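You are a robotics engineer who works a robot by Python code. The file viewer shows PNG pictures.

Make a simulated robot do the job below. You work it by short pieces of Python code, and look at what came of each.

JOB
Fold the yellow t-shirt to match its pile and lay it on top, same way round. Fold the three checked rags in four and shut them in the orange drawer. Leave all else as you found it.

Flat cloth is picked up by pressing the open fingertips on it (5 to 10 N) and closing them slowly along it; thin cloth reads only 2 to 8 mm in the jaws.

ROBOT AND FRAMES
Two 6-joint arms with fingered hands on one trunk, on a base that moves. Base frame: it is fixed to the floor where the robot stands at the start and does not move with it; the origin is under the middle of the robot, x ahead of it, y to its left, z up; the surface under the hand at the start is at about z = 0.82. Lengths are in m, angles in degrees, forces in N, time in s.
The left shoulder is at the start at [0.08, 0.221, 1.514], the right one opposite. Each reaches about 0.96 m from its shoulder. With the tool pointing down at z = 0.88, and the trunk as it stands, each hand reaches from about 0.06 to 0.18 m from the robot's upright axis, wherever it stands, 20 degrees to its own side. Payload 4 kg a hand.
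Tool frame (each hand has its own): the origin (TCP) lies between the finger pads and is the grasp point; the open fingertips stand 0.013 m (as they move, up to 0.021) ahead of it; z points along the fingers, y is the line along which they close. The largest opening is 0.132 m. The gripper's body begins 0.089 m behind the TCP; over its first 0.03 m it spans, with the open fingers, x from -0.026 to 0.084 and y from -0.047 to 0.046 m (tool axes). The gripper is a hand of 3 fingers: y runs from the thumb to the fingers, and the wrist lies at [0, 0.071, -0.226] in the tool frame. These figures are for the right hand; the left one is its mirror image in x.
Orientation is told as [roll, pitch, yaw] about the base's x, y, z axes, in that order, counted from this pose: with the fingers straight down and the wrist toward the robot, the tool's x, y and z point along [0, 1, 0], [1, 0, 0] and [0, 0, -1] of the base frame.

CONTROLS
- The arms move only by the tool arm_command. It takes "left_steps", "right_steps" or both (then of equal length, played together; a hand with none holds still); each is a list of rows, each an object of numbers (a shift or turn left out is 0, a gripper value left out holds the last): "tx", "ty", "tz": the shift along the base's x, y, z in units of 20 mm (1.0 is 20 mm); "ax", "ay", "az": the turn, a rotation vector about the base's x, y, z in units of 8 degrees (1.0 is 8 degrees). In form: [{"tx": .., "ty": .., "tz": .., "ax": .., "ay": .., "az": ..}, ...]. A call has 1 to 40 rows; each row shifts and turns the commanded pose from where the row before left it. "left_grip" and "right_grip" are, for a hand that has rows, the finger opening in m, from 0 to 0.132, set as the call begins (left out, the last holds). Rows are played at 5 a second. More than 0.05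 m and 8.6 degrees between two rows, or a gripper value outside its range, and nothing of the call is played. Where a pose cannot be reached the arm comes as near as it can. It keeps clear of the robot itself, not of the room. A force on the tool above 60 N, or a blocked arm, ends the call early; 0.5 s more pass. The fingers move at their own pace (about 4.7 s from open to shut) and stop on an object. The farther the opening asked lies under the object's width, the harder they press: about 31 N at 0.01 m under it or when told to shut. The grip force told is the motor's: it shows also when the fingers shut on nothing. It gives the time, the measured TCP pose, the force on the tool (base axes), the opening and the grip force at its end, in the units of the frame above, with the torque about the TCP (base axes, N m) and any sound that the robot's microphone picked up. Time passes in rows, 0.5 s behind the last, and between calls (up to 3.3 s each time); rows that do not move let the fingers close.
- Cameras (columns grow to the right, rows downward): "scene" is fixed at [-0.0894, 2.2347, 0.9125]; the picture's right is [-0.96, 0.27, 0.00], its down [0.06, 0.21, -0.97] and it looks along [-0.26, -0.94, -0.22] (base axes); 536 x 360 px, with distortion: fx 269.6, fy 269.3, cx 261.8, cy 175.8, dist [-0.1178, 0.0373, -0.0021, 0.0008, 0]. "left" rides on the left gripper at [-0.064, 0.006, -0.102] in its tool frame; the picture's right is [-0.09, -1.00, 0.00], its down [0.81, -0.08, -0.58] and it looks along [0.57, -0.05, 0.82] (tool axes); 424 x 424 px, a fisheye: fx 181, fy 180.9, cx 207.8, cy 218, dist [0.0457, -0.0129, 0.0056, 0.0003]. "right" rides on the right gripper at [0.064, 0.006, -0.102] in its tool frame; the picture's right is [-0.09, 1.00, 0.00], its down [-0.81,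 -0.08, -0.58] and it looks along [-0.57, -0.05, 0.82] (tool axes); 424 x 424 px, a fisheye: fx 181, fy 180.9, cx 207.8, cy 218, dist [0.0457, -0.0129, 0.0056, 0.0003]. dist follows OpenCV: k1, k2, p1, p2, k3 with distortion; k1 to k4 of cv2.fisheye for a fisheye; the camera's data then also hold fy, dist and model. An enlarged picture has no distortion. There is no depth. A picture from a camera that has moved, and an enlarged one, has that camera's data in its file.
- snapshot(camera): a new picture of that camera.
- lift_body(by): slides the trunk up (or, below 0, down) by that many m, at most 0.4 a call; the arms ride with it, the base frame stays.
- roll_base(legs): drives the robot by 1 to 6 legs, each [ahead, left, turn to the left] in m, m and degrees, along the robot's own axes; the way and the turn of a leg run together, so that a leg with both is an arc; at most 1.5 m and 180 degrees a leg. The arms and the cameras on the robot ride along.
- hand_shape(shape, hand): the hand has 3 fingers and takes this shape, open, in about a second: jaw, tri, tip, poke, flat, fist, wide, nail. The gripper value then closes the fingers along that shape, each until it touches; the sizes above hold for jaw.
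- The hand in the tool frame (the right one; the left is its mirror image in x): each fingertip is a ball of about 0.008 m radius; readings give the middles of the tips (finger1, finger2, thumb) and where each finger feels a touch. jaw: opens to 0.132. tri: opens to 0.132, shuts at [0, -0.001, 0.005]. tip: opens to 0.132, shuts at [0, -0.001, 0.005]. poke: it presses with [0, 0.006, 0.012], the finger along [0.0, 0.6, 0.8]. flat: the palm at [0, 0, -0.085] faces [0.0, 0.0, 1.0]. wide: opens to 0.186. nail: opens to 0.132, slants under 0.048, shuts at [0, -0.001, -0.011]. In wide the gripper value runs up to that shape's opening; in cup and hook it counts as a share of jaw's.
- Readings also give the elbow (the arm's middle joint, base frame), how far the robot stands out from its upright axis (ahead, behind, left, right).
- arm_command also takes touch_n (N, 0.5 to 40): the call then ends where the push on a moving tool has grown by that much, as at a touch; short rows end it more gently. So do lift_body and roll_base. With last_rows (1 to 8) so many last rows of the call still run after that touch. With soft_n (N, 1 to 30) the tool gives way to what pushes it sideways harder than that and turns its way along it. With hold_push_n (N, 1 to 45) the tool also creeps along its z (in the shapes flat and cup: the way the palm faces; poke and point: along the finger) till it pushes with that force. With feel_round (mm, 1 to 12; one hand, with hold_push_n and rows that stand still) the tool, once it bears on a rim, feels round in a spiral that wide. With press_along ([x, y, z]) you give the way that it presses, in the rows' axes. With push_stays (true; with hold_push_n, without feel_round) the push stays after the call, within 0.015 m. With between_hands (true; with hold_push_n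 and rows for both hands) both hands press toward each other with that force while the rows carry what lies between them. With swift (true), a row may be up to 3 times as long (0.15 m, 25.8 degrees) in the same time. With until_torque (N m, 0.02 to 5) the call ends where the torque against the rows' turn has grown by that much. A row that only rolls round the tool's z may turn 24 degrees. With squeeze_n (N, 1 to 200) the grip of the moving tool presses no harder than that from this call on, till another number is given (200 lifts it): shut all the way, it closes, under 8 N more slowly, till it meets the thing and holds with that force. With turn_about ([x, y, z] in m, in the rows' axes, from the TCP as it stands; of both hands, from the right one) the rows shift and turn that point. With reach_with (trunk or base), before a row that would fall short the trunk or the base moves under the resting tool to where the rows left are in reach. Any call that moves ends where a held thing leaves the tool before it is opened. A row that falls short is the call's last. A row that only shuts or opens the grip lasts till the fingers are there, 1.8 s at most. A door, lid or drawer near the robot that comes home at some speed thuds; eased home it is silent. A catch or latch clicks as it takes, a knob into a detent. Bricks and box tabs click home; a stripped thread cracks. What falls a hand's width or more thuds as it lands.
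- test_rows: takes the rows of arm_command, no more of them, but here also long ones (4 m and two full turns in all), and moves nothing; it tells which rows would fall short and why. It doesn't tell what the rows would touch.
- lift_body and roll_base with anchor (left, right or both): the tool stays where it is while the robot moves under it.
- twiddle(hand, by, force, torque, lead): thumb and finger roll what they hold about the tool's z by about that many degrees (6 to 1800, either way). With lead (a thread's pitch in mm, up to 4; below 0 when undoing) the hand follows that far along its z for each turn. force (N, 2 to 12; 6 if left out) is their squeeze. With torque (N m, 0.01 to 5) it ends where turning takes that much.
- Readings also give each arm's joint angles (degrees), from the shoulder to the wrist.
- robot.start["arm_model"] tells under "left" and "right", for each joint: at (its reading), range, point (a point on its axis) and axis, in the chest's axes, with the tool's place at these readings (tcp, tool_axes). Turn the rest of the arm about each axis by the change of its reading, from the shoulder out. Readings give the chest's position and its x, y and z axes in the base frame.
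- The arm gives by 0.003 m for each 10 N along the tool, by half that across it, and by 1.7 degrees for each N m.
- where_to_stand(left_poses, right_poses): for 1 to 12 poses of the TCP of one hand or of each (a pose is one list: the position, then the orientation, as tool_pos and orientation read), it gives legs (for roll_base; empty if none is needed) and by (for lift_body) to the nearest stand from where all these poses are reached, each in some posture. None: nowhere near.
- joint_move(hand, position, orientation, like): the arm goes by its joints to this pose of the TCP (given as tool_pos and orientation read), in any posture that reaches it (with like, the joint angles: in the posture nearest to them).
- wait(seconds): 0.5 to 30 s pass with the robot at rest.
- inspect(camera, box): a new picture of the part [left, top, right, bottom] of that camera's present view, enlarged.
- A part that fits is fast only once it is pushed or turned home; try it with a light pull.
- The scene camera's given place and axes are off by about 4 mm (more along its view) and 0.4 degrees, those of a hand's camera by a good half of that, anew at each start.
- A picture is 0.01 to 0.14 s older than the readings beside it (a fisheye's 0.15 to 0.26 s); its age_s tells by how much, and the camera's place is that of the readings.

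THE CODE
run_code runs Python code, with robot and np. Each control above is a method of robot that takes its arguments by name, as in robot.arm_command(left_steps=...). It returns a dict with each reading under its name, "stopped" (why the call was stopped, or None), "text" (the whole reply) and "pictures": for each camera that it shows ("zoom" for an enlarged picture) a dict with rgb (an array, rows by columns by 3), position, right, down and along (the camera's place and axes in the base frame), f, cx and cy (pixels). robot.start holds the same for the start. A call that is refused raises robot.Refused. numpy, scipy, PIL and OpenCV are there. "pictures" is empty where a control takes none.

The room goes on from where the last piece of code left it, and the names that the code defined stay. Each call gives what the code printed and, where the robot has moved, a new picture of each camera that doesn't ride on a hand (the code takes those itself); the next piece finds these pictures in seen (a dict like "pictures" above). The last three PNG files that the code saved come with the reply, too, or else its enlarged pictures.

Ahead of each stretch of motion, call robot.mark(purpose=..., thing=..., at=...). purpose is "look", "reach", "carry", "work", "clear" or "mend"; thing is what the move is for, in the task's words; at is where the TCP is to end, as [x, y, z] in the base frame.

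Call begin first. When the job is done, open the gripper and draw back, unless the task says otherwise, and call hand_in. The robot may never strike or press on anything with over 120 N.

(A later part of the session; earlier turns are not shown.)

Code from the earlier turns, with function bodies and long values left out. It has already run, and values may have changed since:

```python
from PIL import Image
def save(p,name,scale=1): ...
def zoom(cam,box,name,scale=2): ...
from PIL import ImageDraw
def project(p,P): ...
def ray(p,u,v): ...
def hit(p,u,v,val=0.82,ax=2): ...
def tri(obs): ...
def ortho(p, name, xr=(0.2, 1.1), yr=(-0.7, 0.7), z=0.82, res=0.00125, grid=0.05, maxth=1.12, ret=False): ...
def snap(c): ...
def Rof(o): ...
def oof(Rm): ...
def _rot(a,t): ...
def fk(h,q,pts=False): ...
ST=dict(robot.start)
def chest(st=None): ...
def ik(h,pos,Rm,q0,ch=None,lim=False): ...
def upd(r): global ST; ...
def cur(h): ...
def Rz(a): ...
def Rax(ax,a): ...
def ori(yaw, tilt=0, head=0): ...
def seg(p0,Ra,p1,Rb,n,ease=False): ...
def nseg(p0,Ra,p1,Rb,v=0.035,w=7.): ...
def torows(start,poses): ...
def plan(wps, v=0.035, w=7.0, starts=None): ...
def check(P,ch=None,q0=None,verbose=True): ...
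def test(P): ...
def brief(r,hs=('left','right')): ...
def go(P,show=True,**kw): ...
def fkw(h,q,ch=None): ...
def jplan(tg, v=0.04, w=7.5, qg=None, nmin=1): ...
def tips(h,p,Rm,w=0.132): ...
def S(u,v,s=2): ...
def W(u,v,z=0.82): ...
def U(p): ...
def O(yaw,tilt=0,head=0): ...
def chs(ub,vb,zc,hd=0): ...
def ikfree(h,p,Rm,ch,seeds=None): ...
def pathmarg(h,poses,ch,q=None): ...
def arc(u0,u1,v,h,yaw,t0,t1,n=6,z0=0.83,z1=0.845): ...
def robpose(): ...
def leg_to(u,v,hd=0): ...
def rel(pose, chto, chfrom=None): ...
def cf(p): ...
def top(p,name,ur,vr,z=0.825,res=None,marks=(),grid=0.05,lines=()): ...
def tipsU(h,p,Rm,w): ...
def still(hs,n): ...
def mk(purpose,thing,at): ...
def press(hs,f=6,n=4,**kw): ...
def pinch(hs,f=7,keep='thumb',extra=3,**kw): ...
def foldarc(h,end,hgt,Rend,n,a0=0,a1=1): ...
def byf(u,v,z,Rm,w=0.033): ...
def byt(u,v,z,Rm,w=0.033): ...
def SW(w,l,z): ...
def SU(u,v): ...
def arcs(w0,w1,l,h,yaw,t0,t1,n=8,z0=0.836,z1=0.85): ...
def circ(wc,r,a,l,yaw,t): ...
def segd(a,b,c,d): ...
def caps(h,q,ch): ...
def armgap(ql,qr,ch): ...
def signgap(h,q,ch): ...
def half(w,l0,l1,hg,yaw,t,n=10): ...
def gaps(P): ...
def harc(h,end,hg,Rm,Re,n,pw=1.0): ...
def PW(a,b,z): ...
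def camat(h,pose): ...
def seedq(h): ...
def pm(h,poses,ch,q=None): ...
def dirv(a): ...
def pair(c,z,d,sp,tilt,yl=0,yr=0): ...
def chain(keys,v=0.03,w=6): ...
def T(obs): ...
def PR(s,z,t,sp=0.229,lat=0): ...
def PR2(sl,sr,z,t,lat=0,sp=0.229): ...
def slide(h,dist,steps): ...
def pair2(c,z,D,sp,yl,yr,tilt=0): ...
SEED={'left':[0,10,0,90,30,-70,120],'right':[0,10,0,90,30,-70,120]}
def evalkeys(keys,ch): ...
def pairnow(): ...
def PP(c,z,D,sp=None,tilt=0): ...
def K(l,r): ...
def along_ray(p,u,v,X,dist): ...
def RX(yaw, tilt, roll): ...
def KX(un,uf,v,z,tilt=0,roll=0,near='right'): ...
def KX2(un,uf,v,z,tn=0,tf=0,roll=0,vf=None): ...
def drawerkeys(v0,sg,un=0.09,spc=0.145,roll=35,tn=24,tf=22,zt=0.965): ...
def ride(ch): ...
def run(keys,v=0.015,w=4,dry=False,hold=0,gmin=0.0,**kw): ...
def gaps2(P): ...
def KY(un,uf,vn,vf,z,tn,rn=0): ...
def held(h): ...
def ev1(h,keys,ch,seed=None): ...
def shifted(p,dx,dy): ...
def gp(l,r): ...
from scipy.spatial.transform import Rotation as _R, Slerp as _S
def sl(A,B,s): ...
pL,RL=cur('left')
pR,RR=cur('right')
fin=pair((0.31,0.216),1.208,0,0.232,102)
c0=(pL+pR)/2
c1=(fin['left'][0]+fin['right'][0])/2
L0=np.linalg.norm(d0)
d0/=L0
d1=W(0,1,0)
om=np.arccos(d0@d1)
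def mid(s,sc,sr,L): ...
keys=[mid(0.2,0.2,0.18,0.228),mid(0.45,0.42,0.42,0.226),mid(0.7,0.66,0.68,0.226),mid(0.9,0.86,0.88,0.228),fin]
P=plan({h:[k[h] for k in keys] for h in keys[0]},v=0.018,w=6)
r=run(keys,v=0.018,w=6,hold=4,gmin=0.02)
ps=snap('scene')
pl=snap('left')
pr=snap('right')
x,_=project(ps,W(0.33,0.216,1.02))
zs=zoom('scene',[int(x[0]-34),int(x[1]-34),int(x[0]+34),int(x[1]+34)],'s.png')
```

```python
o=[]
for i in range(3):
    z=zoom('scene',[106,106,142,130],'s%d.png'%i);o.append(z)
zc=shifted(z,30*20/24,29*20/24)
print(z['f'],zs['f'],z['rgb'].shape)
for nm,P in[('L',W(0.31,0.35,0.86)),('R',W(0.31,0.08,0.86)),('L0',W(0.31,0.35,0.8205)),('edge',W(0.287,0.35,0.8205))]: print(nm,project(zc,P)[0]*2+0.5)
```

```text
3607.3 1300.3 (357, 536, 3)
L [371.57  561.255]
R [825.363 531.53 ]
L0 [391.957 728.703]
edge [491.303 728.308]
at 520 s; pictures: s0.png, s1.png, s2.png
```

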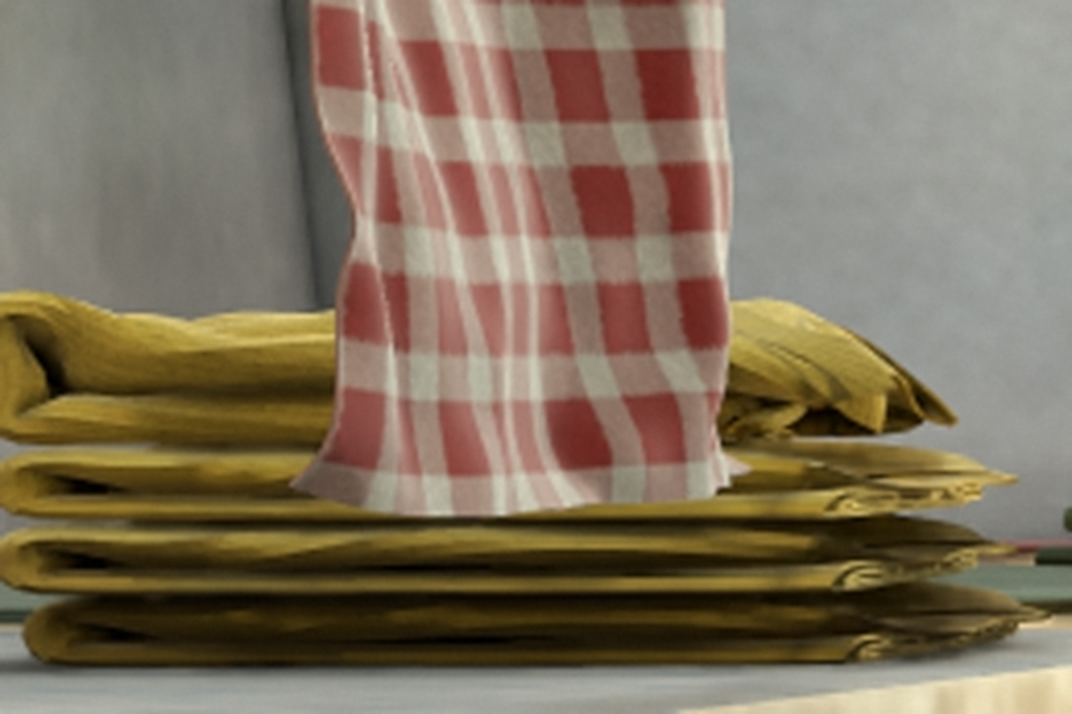

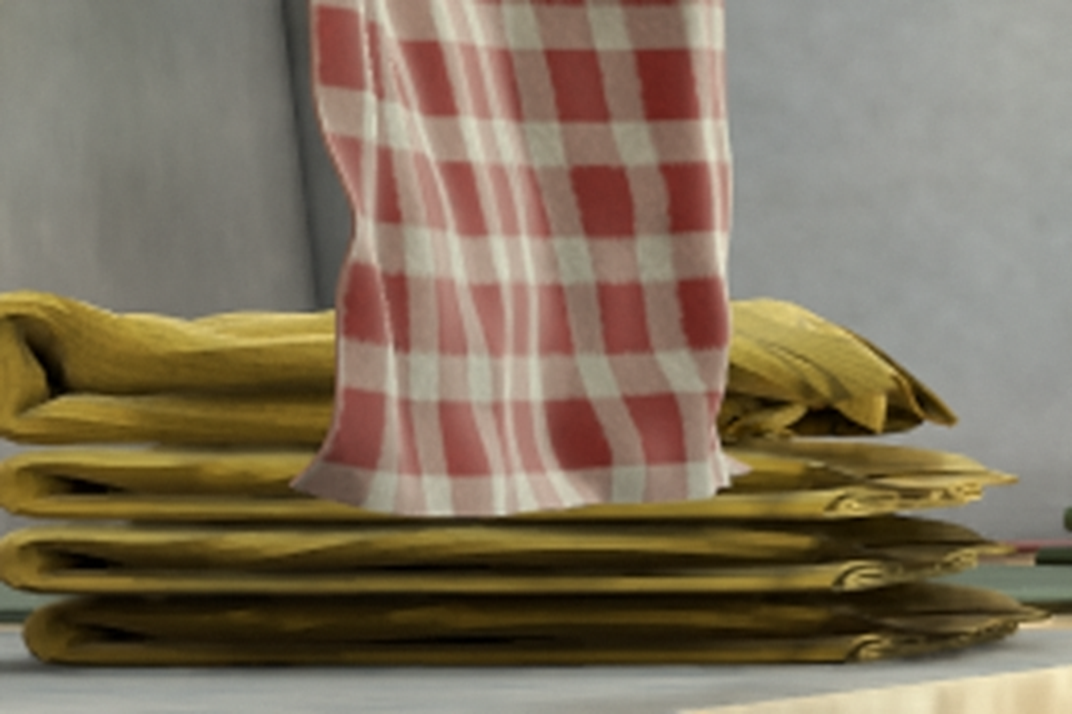

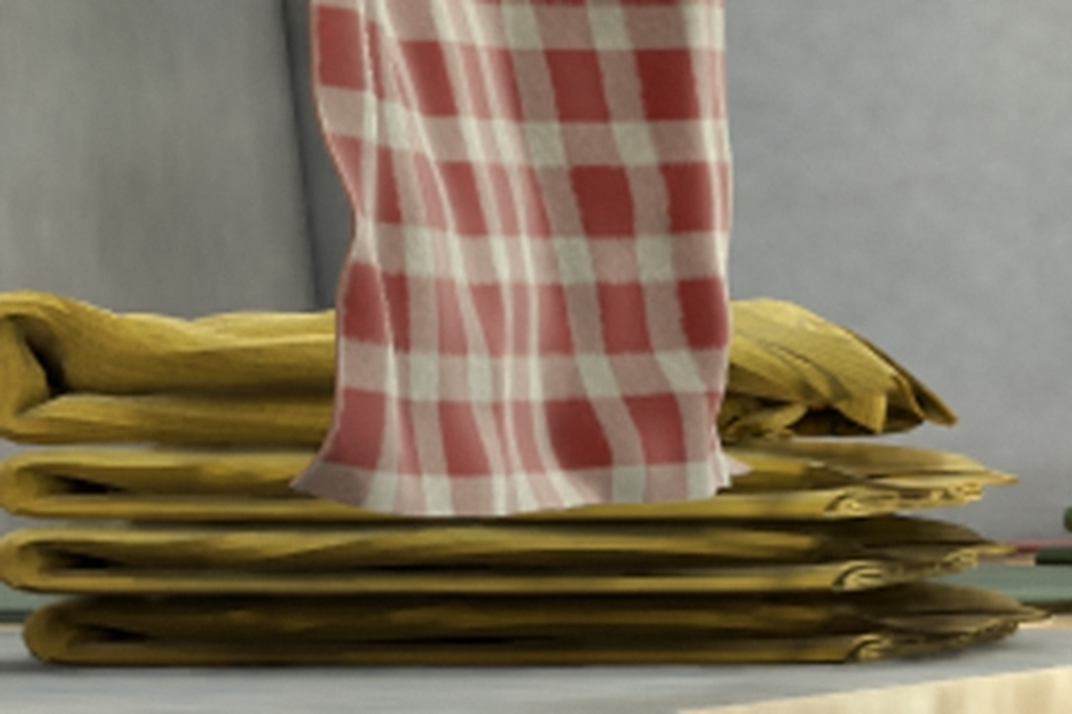

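```python
vc=0.216;sp=0.232
def PK(l): return [pair((u,vc),z,0,sp,t) for u,z,t in l]
k1=PK([(0.275,1.185,98),(0.258,1.155,94),(0.265,1.135,92),(0.30,1.13,91),(0.385,1.128,90),(0.44,1.06,78)])
run(k1,v=0.016,w=5,dry=True)
```

```text
left n 23 min margin 8 at 2 end q [ -6.  14.   0. 101.  -4. -77.   6.] elbow end [-0.019  0.378  1.066] elbow zmin 1.04
right n 23 min margin 14 at 2 end q [-20.  17.   0.  96. -12. -78.  18.] elbow end [-0.076  0.004  1.074] elbow zmin 1.04
arm gap min 0.052 at 0, sign gap min 0.350
NOT RUN 0.051774411281686736 every row is in reach
left fingertips at the last pose, as now bent (base frame): [[0.499, 0.231, 1.062], [0.504, 0.254, 1.064], [0.497, 0.243, 1.058]]
right fingertips at the last pose, as now bent (base frame): [[0.46, 0.025, 1.062], [0.453, 0.002, 1.061], [0.453, 0.014, 1.056]]
at 520 s; pictures: scene
```

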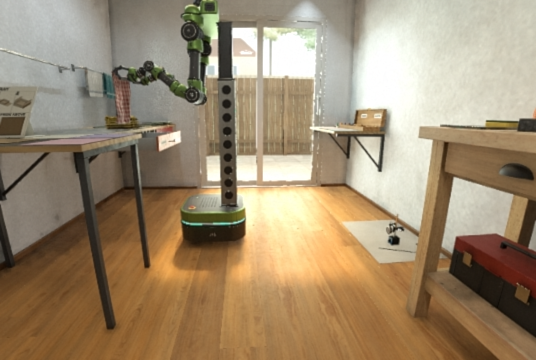

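```python
k1=PK([(0.275,1.185,98),(0.258,1.155,94),(0.265,1.135,92),(0.30,1.131,91),(0.402,1.128,89),(0.447,1.07,79)])
mk('work','red checked rag',k1[-1]['right'][0])
r=run(k1,v=0.014,w=5,hold=1,gmin=0.02)
print(held('left'),held('right'))
ps=snap('scene');pl=snap('left');pr=snap('right')
save(pl,'l.png',2);save(pr,'r.png',2)
zs=zoom('scene',[96,96,146,130],'s.png')
zc=shifted(zs,21,20)
I=Image.open('s.png');D=ImageDraw.Draw(I)
for u in (0.287,0.32,0.36,0.40,0.44):
    a=project(zc,W(u,0.351,0.8205))[0]*2;b=project(zc,W(u,0.081,0.8205))[0]*2
    for q in(a,b):D.ellipse([q[0]-2,q[1]-2,q[0]+2,q[1]+2],fill=(0,255,0))
    D.text((a[0]-10,a[1]+5),'%.2f'%u,fill=(0,0,0))
I.save('s.png')
```

```text
left n 27 min margin 8 at 3 end q [ -6.  15.   0. 101.  -4. -77.   6.] elbow end [-0.013  0.376  1.068] elbow zmin 1.04
right n 27 min margin 14 at 3 end q [-19.  18.   0.  96. -12. -77.  18.] elbow end [-0.07   0.004  1.076] elbow zmin 1.04
arm gap min 0.052 at 0, sign gap min 0.347
t 525.7 stopped: None
  left [0.501, 0.2419, 1.0705] [1.9, -78.9, -12.7] F [0.2, -0.4, 0.8] w 0.0 g 31.0 q [-6.8, 14.1, 0.0, 102.3, -4.6, -77.6, 5.9]
  right [0.4563, 0.0137, 1.0693] [0.2, -78.9, -11.0] F [1.2, -0.8, 1.8] w 0.0 g 30.8 q [-19.3, 17.2, 0.0, 97.7, -12.3, -77.8, 18.0]
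[0.012 0.015] [0.014 0.014]
at 527 s; pictures: scene, l.png, r.png, s.png
```

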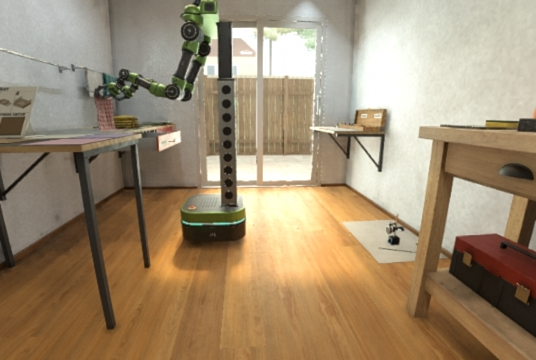

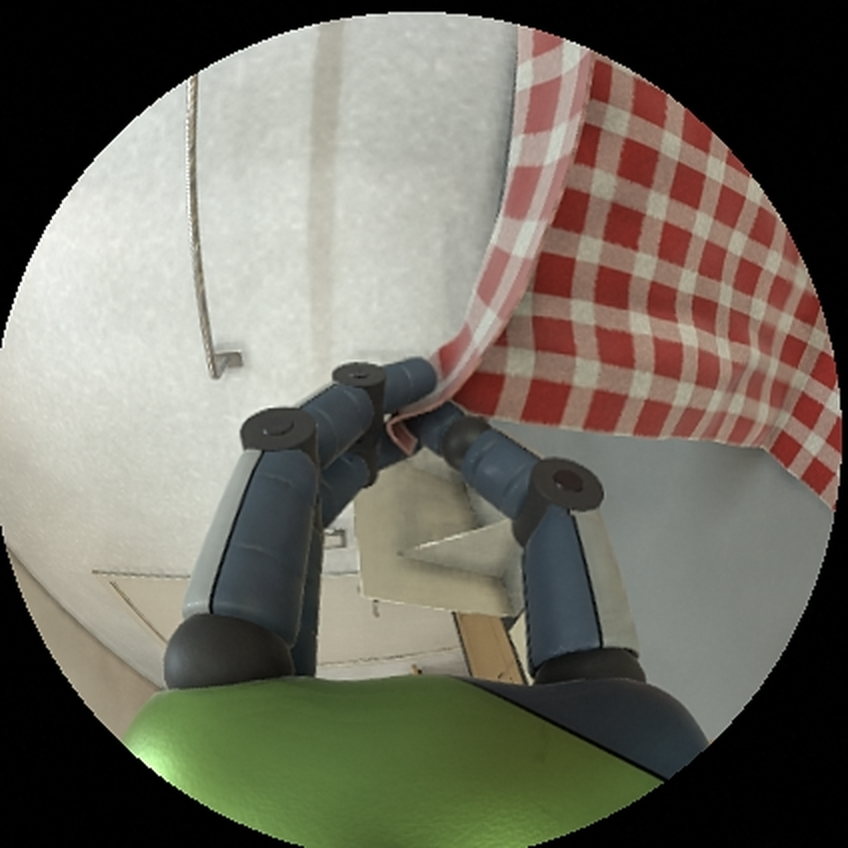

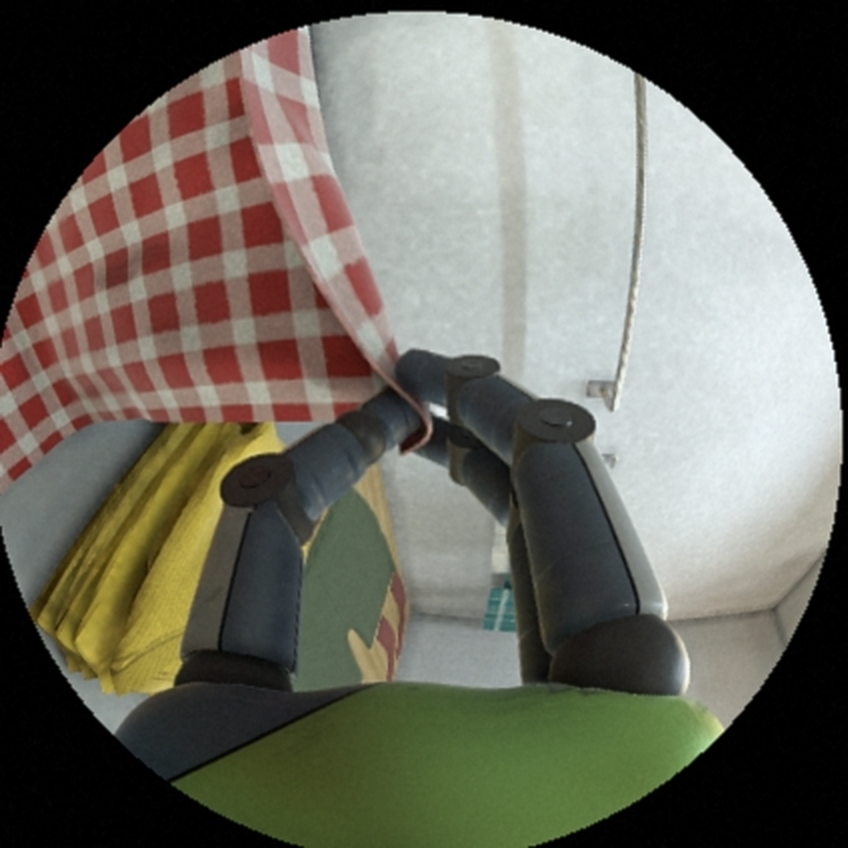

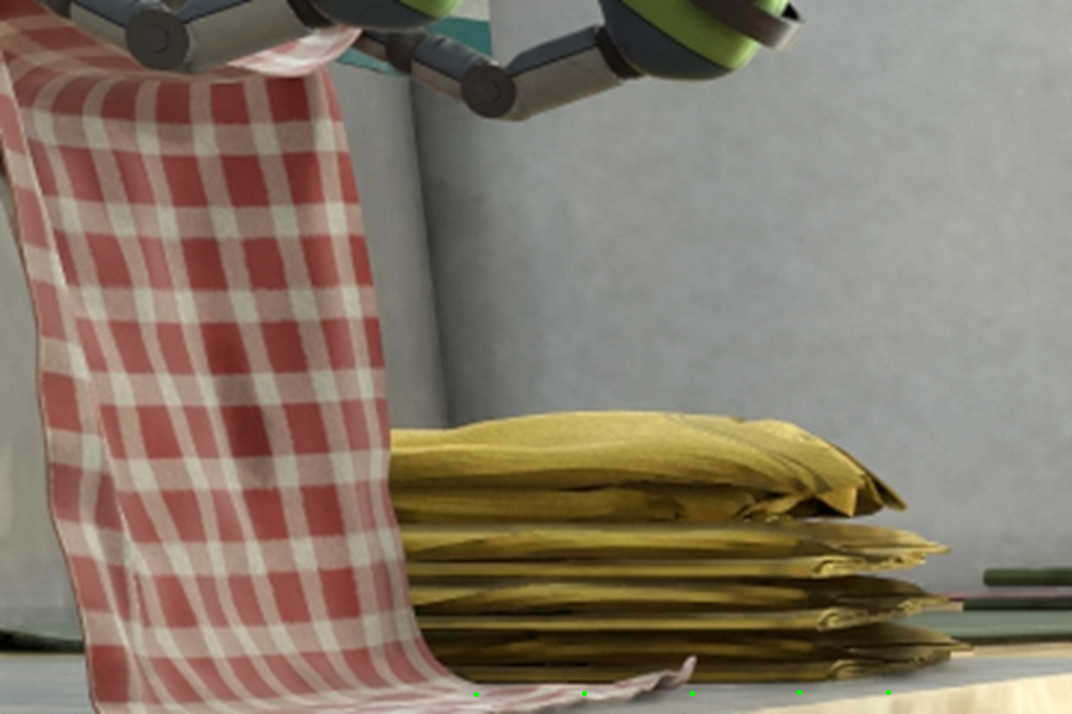

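```python
zs=zoom('scene',[98,118,134,136],'s.png')
zc=shifted(zs,zs['f']*30/4330,zs['f']*29/4330)
I=Image.open('s.png');D=ImageDraw.Draw(I)
for u in (0.287,0.32,0.34,0.36,0.38,0.40,0.44):
    a=project(zc,W(u,0.351,0.8205))[0]*2;b=project(zc,W(u,0.081,0.8205))[0]*2
    for q in(a,b):D.ellipse([q[0]-2,q[1]-2,q[0]+2,q[1]+2],fill=(0,255,0))
    D.text((a[0]-10,a[1]+5),'%.2f'%u,fill=(0,0,0))
I.save('s.png')
top(pl,'tl.png',(0.28,0.55),(0.05,0.42),z=0.822)
top(pr,'tr.png',(0.28,0.55),(0.02,0.39),z=0.822)
```

```text
at 527 s; pictures: s.png, tl.png, tr.png
```

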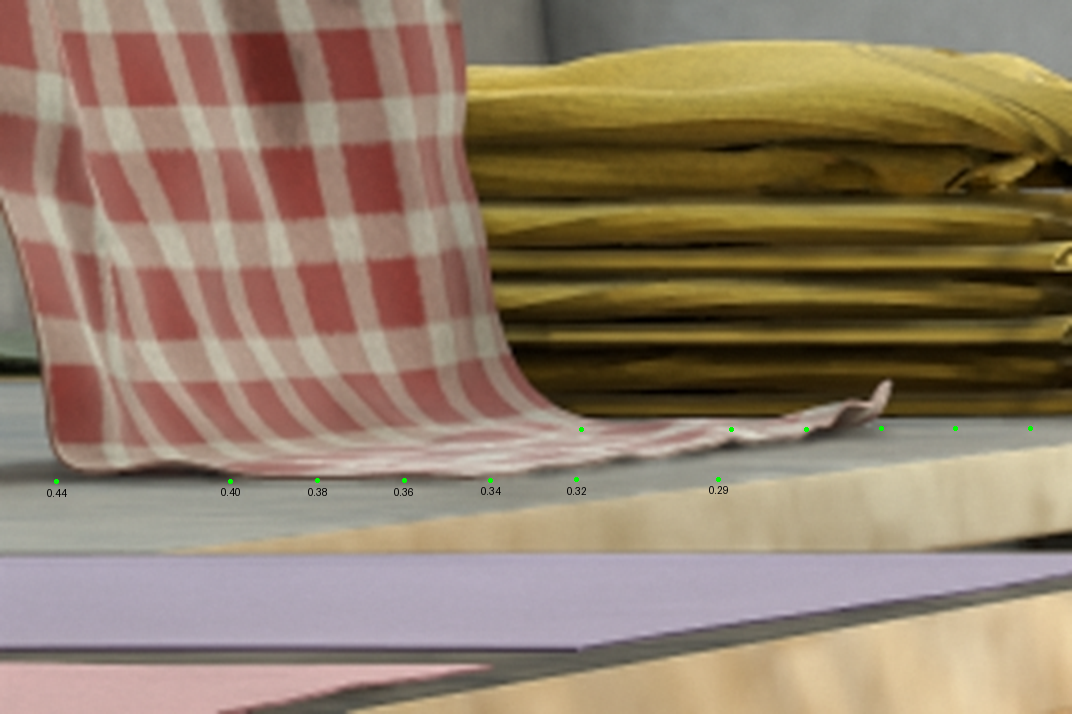

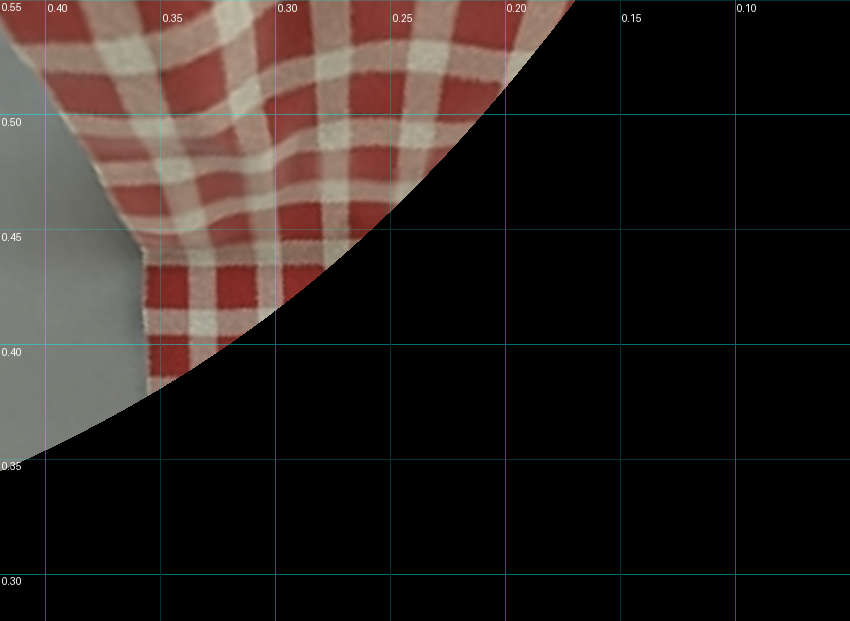

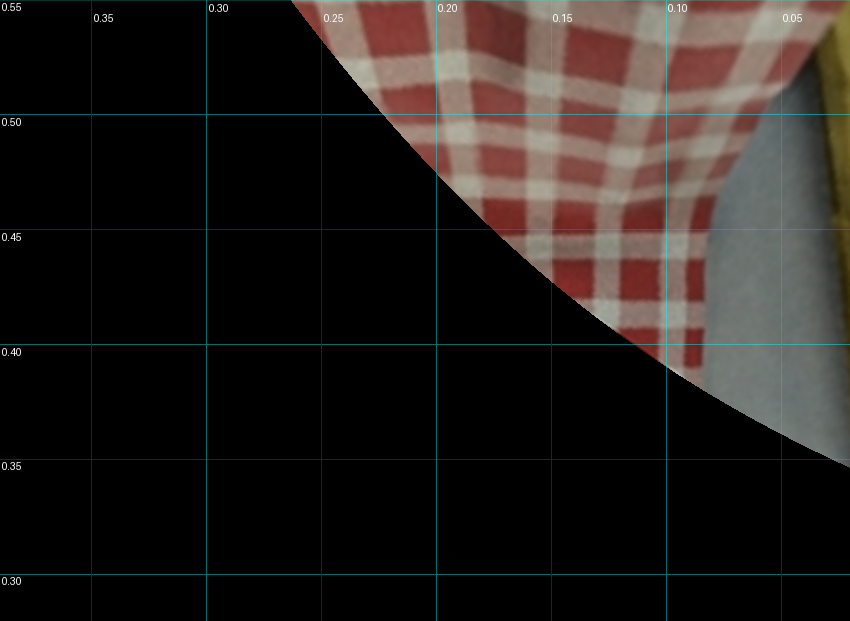

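```python
vc=0.218
k2=PK([(0.541,0.980,63),(0.556,0.961,59),(0.536,0.943,56),(0.466,0.899,51),(0.416,0.871,47)])
mk('work','red checked rag',k2[-1]['right'][0])
r=run(k2,v=0.014,w=4,hold=1,gmin=0.02)
print(held('left'),held('right'))
pl=snap('left');pr=snap('right')
top(pl,'tl.png',(0.28,0.60),(0.05,0.42),z=0.823)
top(pr,'tr.png',(0.28,0.60),(0.02,0.39),z=0.823)
zs=zoom('scene',[84,112,138,138],'s.png')
```

```text
left n 26 min margin 27 at 23 end q [ -5.  21.   0.  74.  -1. -88.   5.] elbow end [0.027 0.367 1.086] elbow zmin 1.07
right n 26 min margin 28 at 24 end q [-17.  25.   0.  68.  -2. -86.  18.] elbow end [-0.028  0.004  1.097] elbow zmin 1.08
arm gap min 0.052 at 9, sign gap min 0.304
t 532.2 stopped: None
  left [0.4717, 0.2499, 0.8703] [-0.2, -47.2, -10.7] F [0.1, -0.4, 0.7] w 0.0 g 31.2 q [-5.6, 20.5, 0.0, 74.9, -0.6, -88.1, 5.4]
  right [0.4278, 0.0218, 0.8719] [0.4, -46.9, -11.2] F [1.0, -0.3, 1.8] w 0.0 g 30.9 q [-17.3, 24.3, 0.0, 69.4, -1.9, -86.9, 17.5]
[0.013 0.015] [0.014 0.014]
at 534 s; pictures: scene, tl.png, tr.png, s.png
```

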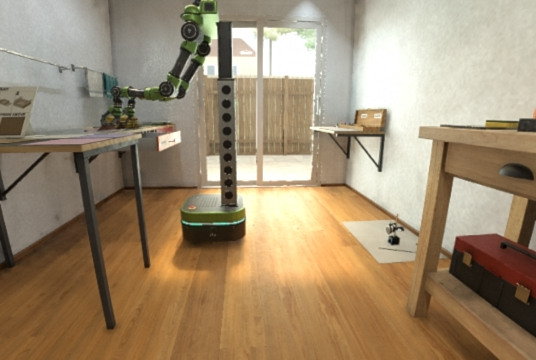

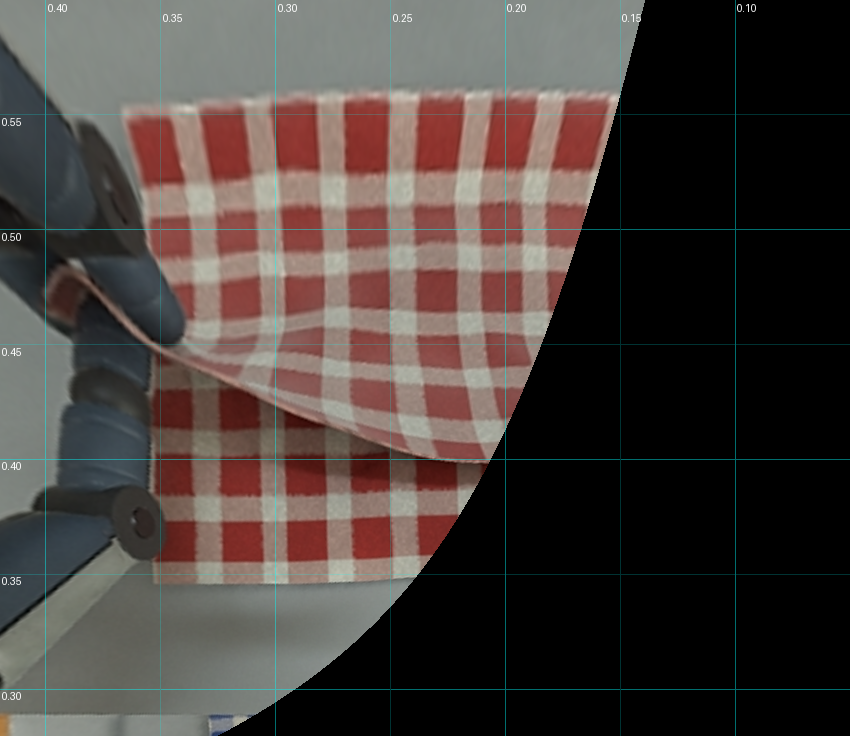

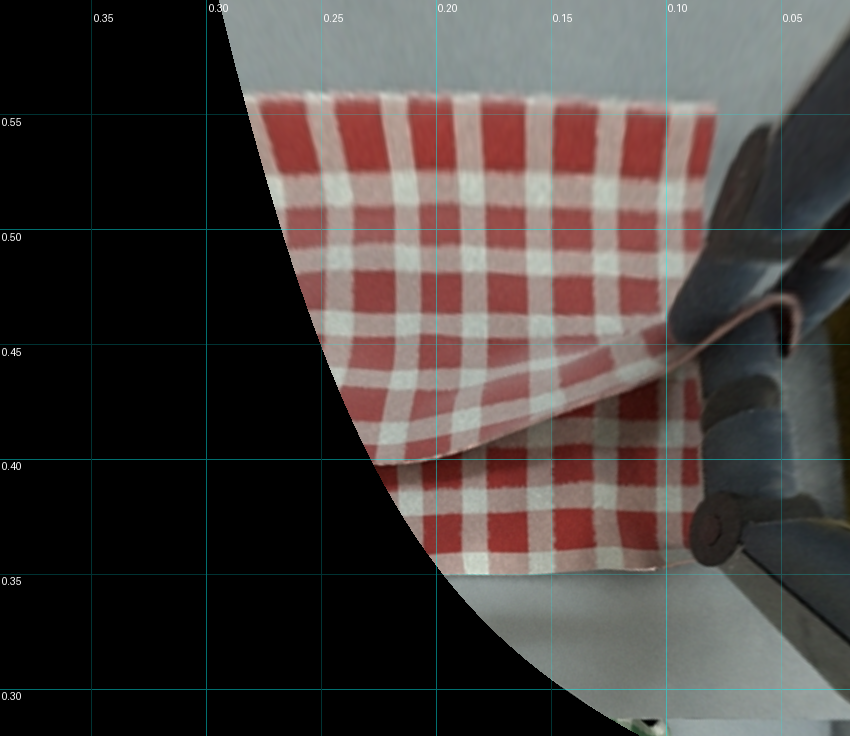

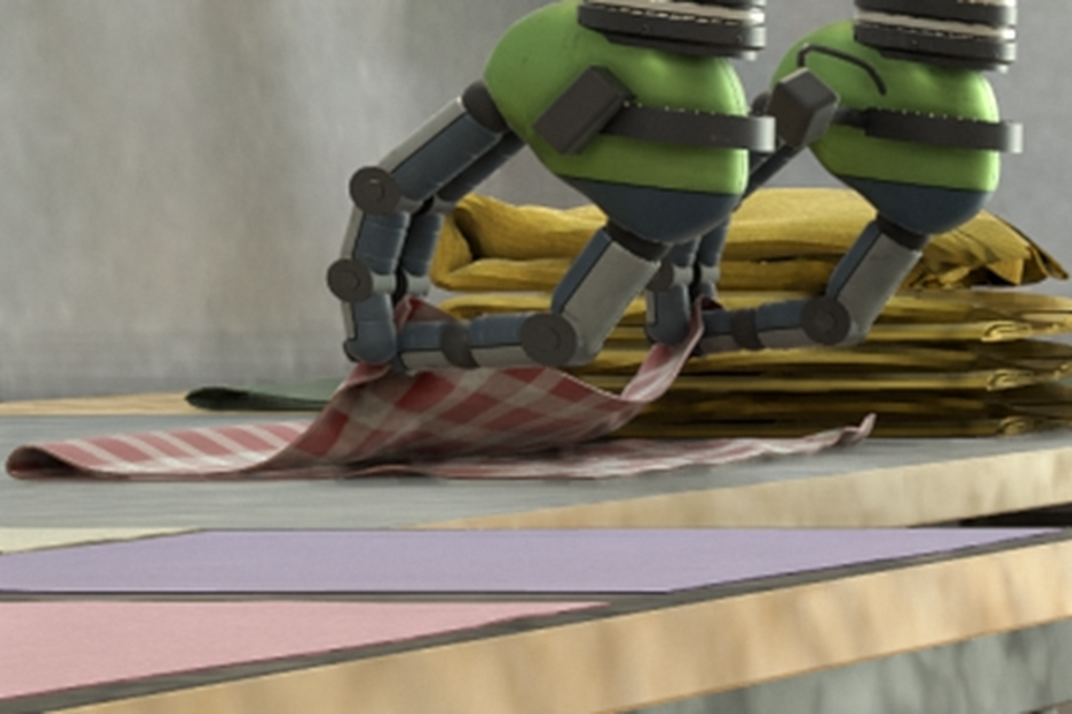

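```python
def PK2(l): return [K(((u-0.002,vc+sp/2+0.002,z),O(0,t)),((u+0.002,vc-sp/2+0.002,z),O(0,t))) for u,z,t in l]
k3=PK2([(0.378,0.854,45)])
mk('work','red checked rag',k3[-1]['right'][0])
r=run(k3,v=0.011,w=4,gmin=0.02)
mk('clear','red checked rag',W(0.328,0.104,0.90))
r=upd(robot.arm_command(**still(['left','right'],5),left_grip=0.024,right_grip=0.024))
r=run(PK2([(0.353,0.864,46),(0.328,0.90,44)]),v=0.012,w=4,hold=1,gmin=0.02)
pl=snap('left');pr=snap('right')
top(pl,'tl.png',(0.28,0.60),(0.05,0.42),z=0.825)
top(pr,'tr.png',(0.28,0.60),(0.02,0.39),z=0.825)
zs=zoom('scene',[84,112,138,138],'s.png')
```

```text
left n 4 min margin 24 at 3 end q [ -6.  16.   0.  79.  -0. -90.   5.] elbow end [-0.005  0.376  1.071] elbow zmin 1.07
right n 4 min margin 26 at 3 end q [-19.  20.   0.  73.  -2. -88.  19.] elbow end [-0.055  0.004  1.083] elbow zmin 1.08
arm gap min 0.052 at 3, sign gap min 0.364
t 535.7 stopped: None
  left [0.4321, 0.2585, 0.8542] [0.0, -45.0, -10.8] F [0.3, -0.1, 0.3] w 0.0 g 31.1 q [-5.9, 15.2, 0.0, 80.5, -0.5, -90.6, 5.8]
  right [0.3932, 0.0303, 0.8538] [-0.2, -45.3, -10.9] F [0.8, 0.1, 1.7] w 0.0 g 31.0 q [-18.6, 19.7, 0.0, 73.9, -1.8, -88.5, 18.8]
left n 8 min margin 13 at 6 end q [  -6.    9.    0.   96.   -0. -101.    6.] elbow end [-0.046  0.387  1.057] elbow zmin 1.06
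right n 8 min margin 14 at 6 end q [ -20.   14.    0.   90.   -1. -100.   20.] elbow end [-0.096  0.002  1.065] elbow zmin 1.07
arm gap min 0.052 at 0, sign gap min 0.387
t 539.5 stopped: None
  left [0.3835, 0.2689, 0.9002] [-0.1, -43.9, -10.8] F [0.4, -0.3, 0.6] w 0.0248 g 0.1 q [-6.4, 8.7, 0.0, 97.2, -0.4, -101.9, 6.1]
  right [0.3429, 0.0396, 0.9006] [0.0, -43.9, -10.9] F [0.4, -0.9, 1.1] w 0.0245 g 0.1 q [-20.3, 13.1, 0.0, 91.5, -1.4, -100.8, 20.2]
at 540 s; pictures: scene, tl.png, tr.png, s.png
```

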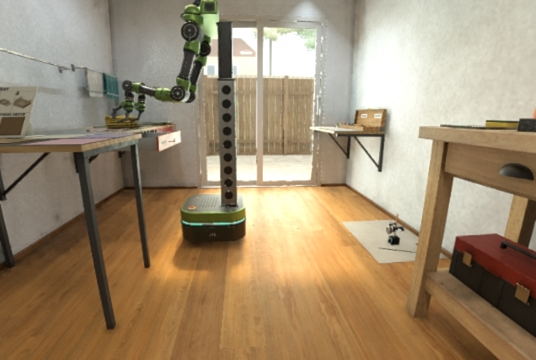

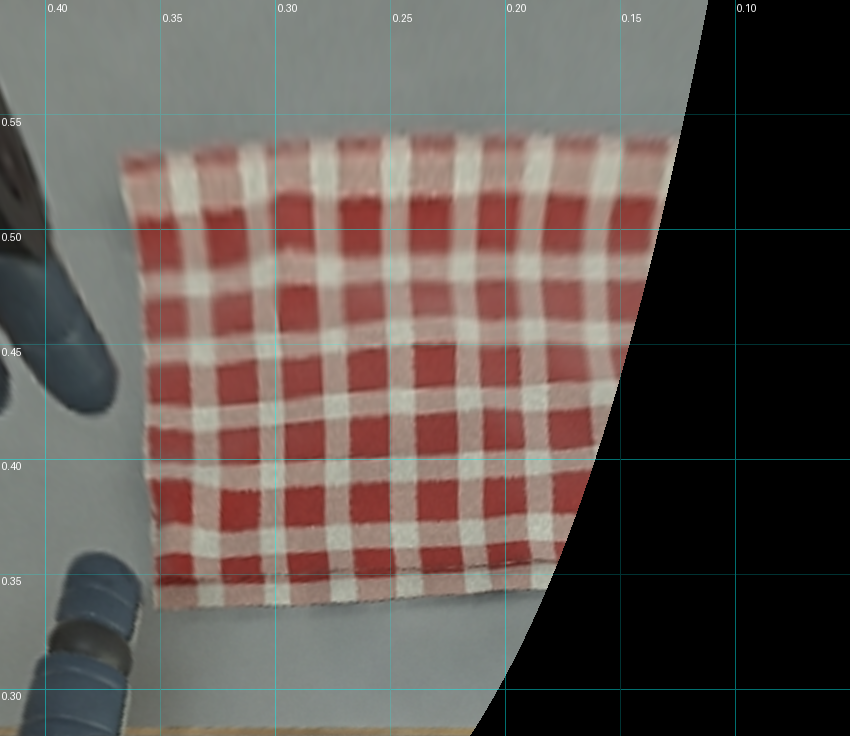

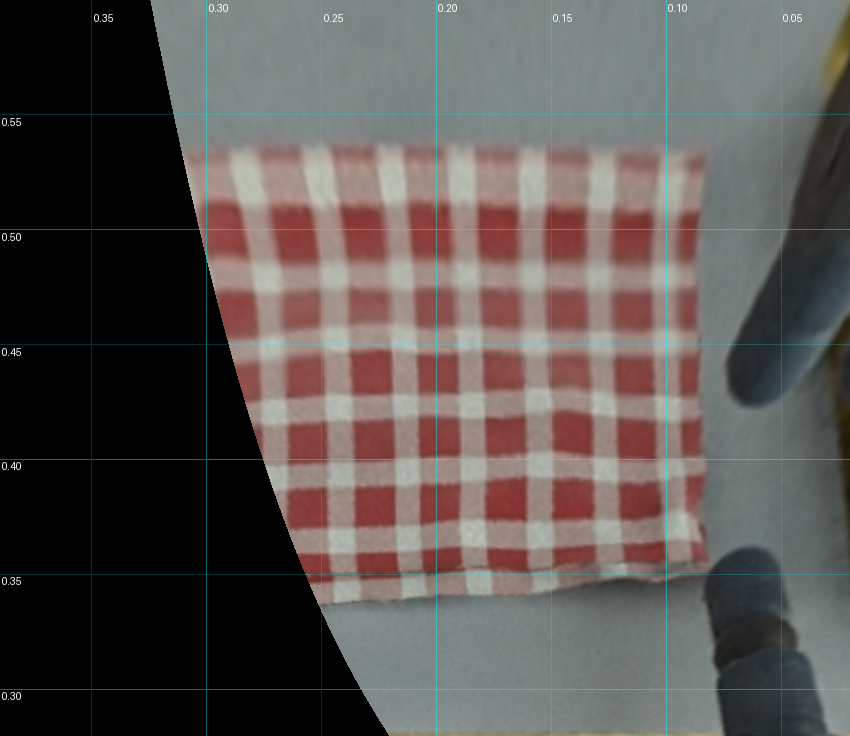

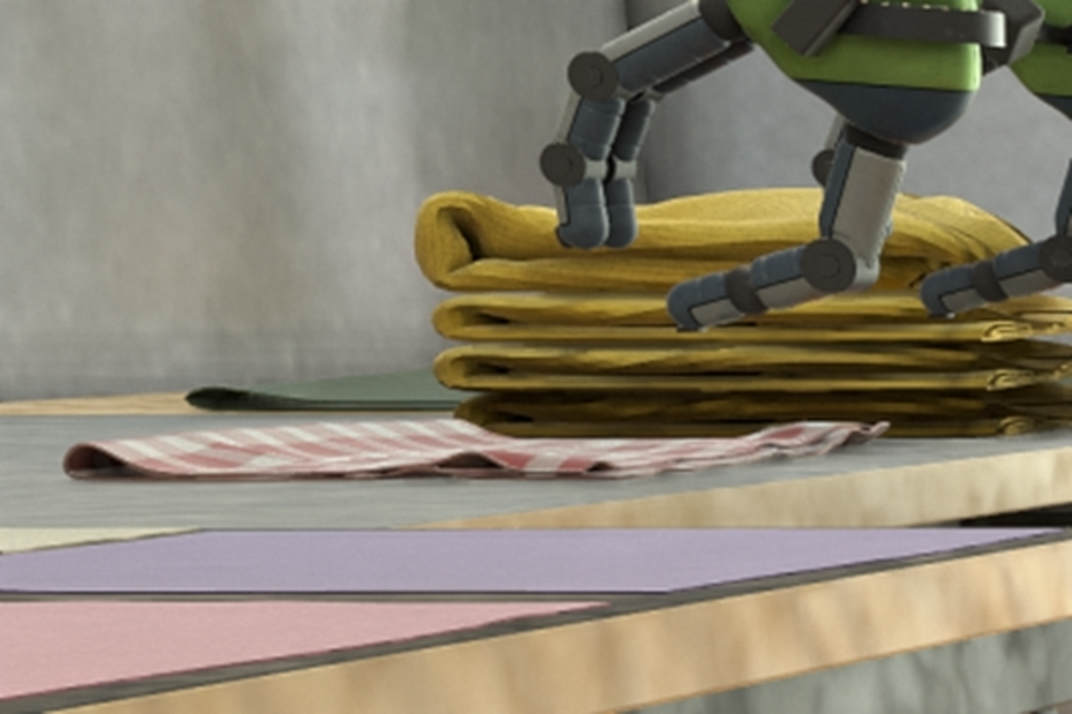

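```python
print(SEED,robpose(),U(np.r_[robpose()[0],0]))
vm=0.219;un,uf=0.364,0.509
pk=[KX2(un,uf,vm,0.88,2,0,-0.5),KX2(un,uf,vm,0.835,2,0,-0.5),KX2(un,uf-0.004,vm,0.972,16,10)]
for ub in(-0.18,-0.15,-0.12):
    print(ub,[(vb,hd,evalkeys(pk,chs(ub,vb,1.42,hd))[:2]) for vb,hd in[(0.149,5),(0.12,5),(0.149,0),(0.10,10)]])
def dk(v0=-0.075,un=0.095,uf=0.236):
    return [KX2(un,uf,v0+0.02,0.96,24,22,0),KX2(un,uf,v0+0.008,0.90,24,22,10),KX2(un,uf,v0,0.835,24,22,19),KX2(un,uf,v0+0.035,0.815,24,22,23),KX2(un,uf,v0+0.08,0.785,24,22,28),KX2(un,uf,v0+0.115,0.755,24,22,32),KX2(un,uf,v0+0.15,0.88,24,22,12)]
for ub in(-0.42,-0.36,-0.30,-0.24):
  for hd in (-10,0,8):
    print(ub,hd,[(vb,evalkeys(dk(),chs(ub,vb,1.42,hd))[:2]) for vb in(-0.05,0.0,0.05,0.10)])
```

```text
{'left': [0, 10, 0, 90, 30, -70, 120], 'right': [0, 10, 0, 90, 30, -70, 120]} (array([-0.259,  0.218]), -10.5) [-0.295  0.165  0.   ]
-0.18 [(0.149, 5, ([21, -99], np.float64(0.006))), (0.12, 5, ([19, -99], np.float64(0.005))), (0.149, 0, ([20, -99], np.float64(-0.002))), (0.1, 10, ([19, -99], np.float64(0.006)))]
-0.15 [(0.149, 5, ([21, 30], np.float64(0.006))), (0.12, 5, ([18, 30], np.float64(0.006))), (0.149, 0, ([20, 20], np.float64(0.006))), (0.1, 10, ([18, 33], np.float64(0.006)))]
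-0.12 [(0.149, 5, ([20, 29], np.float64(0.006))), (0.12, 5, ([18, 31], np.float64(0.006))), (0.149, 0, ([20, 30], np.float64(0.006))), (0.1, 10, ([17, 31], np.float64(0.006)))]
-0.42 -10 [(-0.05, ([28, -99], np.float64(0.001))), (0.0, ([32, -99], np.float64(0.003))), (0.05, ([36, -99], np.float64(0.008))), (0.1, ([38, -99], np.float64(0.013)))]
-0.42 0 [(-0.05, ([34, -99], np.float64(0.007))), (0.0, ([39, -99], np.float64(0.013))), (0.05, ([42, 20], np.float64(0.013))), (0.1, ([45, 26], np.float64(0.013)))]
-0.42 8 [(-0.05, ([36, -99], np.float64(0.013))), (0.0, ([41, 27], np.float64(0.013))), (0.05, ([47, 28], np.float64(0.013))), (0.1, ([50, 24], np.float64(0.012)))]
-0.36 -10 [(-0.05, ([21, -99], np.float64(0.009))), (0.0, ([24, -99], np.float64(0.013))), (0.05, ([29, 30], np.float64(0.013))), (0.1, ([31, 26], np.float64(0.013)))]
-0.36 0 [(-0.05, ([26, -99], np.float64(0.013))), (0.0, ([30, 31], np.float64(0.013))), (0.05, ([34, 27], np.float64(0.013))), (0.1, ([36, 24], np.float64(0.013)))]
-0.36 8 [(-0.05, ([31, 33], np.float64(0.013))), (0.0, ([35, 29], np.float64(0.013))), (0.05, ([38, 26], np.float64(0.013))), (0.1, ([41, 22], np.float64(0.008)))]
-0.3 -10 [(-0.05, ([14, 23], np.float64(0.013))), (0.0, ([18, 31], np.float64(0.013))), (0.05, ([23, 28], np.float64(0.013))), (0.1, ([25, 24], np.float64(0.013)))]
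-0.3 0 [(-0.05, ([19, 33], np.float64(0.013))), (0.0, ([23, 30], np.float64(0.013))), (0.05, ([27, 26], np.float64(0.013))), (0.1, ([29, 22], np.float64(0.011)))]
-0.3 8 [(-0.05, ([23, 33], np.float64(0.013))), (0.0, ([27, 29], np.float64(0.013))), (0.05, ([31, 25], np.float64(0.013))), (0.1, ([33, 21], np.float64(0.006)))]
-0.24 -10 [(-0.05, ([9, 34], np.float64(0.013))), (0.0, ([13, 31], np.float64(0.013))), (0.05, ([18, 27], np.float64(0.013))), (0.1, ([20, 23], np.float64(0.012)))]
-0.24 0 [(-0.05, ([13, 29], np.float64(0.013))), (0.0, ([17, 26], np.float64(0.013))), (0.05, ([21, 25], np.float64(0.013))), (0.1, ([24, 22], np.float64(0.01)))]
-0.24 8 [(-0.05, ([17, 24], np.float64(0.013))), (0.0, ([21, 22], np.float64(0.013))), (0.05, ([24, 20], np.float64(0.013))), (0.1, ([27, 20], np.float64(0.006)))]
at 540 s; pictures: none, as the robot has not moved
```

```python
chT=chs(-0.145,0.149,1.42,5)
pre=KX2(un-0.012,uf+0.012,vm,0.895,6,4,0)
tgt={h:rel(pre[h],chT) for h in pre}
print({h:U(tgt[h][0]) for h in tgt},U(chest()[0]))
keys=[K(((0.27,0.34,0.91),O(48,30)),((0.375,0.14,0.91),O(-50,26))),tgt]
run(keys,v=0.025,w=7.5,dry=True)
print(leg_to(-0.145,0.149,5))
```

```text
{'left': array([0.208, 0.191, 0.895]), 'right': array([0.376, 0.176, 0.894])} [-0.289  0.162  1.421]
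left n 15 min margin 7 at 3 end q [-16.   7.   0. 100.  38. -92. 106.] elbow end [-0.064  0.377  1.054] elbow zmin 1.05
right n 15 min margin 13 at 0 end q [-16.  35.   0.  58.  37. -76. 106.] elbow end [0.027 0.005 1.138] elbow zmin 1.07
arm gap min 0.030 at 13, sign gap min 0.399
NOT RUN 0.030100418475510527 every row is in reach
left fingertips at the last pose, as now bent (base frame): [[0.258, 0.163, 0.891], [0.235, 0.169, 0.888], [0.235, 0.127, 0.89]]
right fingertips at the last pose, as now bent (base frame): [[0.41, 0.08, 0.89], [0.387, 0.086, 0.889], [0.41, 0.123, 0.89]]
[0.14919868552597007, -0.02344086252823165, 4.6]
at 540 s; pictures: scene
```

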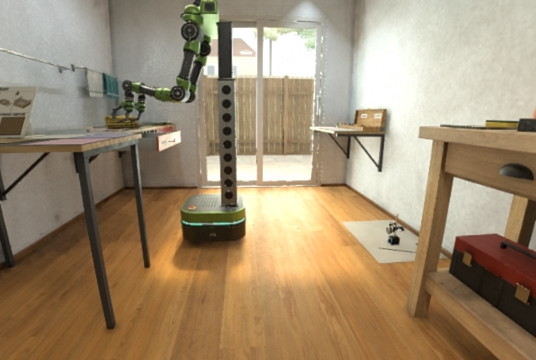

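```python
mk('reach','red checked rag',W(uf,vm,0.838))
r=run(keys,v=0.025,w=7.5,gmin=0.02,left_grip=0.055,right_grip=0.055)
r=upd(robot.roll_base(legs=[leg_to(-0.145,0.149,5)]));brief(r)
print({h:U(cur(h)[0]) for h in('left','right')},robpose())
pl=snap('left');pr=snap('right')
top(pl,'tl.png',(0.28,0.60),(0.04,0.40),z=0.823,marks=[(un,vm),(uf,vm)])
top(pr,'tr.png',(0.28,0.60),(0.04,0.40),z=0.826,marks=[(un,vm),(uf,vm)])
```

```text
left n 15 min margin 7 at 3 end q [-16.   7.   0. 100.  38. -92. 106.] elbow end [-0.064  0.377  1.054] elbow zmin 1.05
right n 15 min margin 13 at 0 end q [-16.  35.   0.  58.  37. -76. 106.] elbow end [0.027 0.005 1.138] elbow zmin 1.07
arm gap min 0.030 at 13, sign gap min 0.399
t 543.1 stopped: None
  left [0.24, 0.1465, 0.8947] [-6.0, 0.1, 74.2] F [0.3, -0.4, -0.7] w 0.0546 g 0.0 q [-17.0, 6.6, 0.0, 101.0, 37.8, -91.6, 106.3]
  right [0.4033, 0.1026, 0.8946] [3.6, 0.1, -105.4] F [0.1, -0.6, 0.6] w 0.0546 g 0.0 q [-16.1, 34.8, 0.0, 59.4, 36.7, -77.2, 106.6]
t 545.2 stopped: None
  left [0.3918, 0.1402, 0.8939] [-5.9, 0.0, 78.7] F [0.3, -0.2, -0.3] w 0.0546 g 0.0 q [-17.0, 6.7, 0.0, 100.9, 37.8, -91.6, 106.3]
  right [0.5583, 0.1085, 0.8934] [3.7, 0.0, -101.3] F [-0.5, 0.2, 0.6] w 0.0546 g 0.0 q [-16.2, 34.8, 0.0, 59.3, 36.6, -76.9, 106.9]
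{'left': array([0.358, 0.212, 0.894]), 'right': array([0.528, 0.212, 0.893])} (array([-0.11 ,  0.169]), -6.5)
at 545 s; pictures: scene, tl.png, tr.png
```

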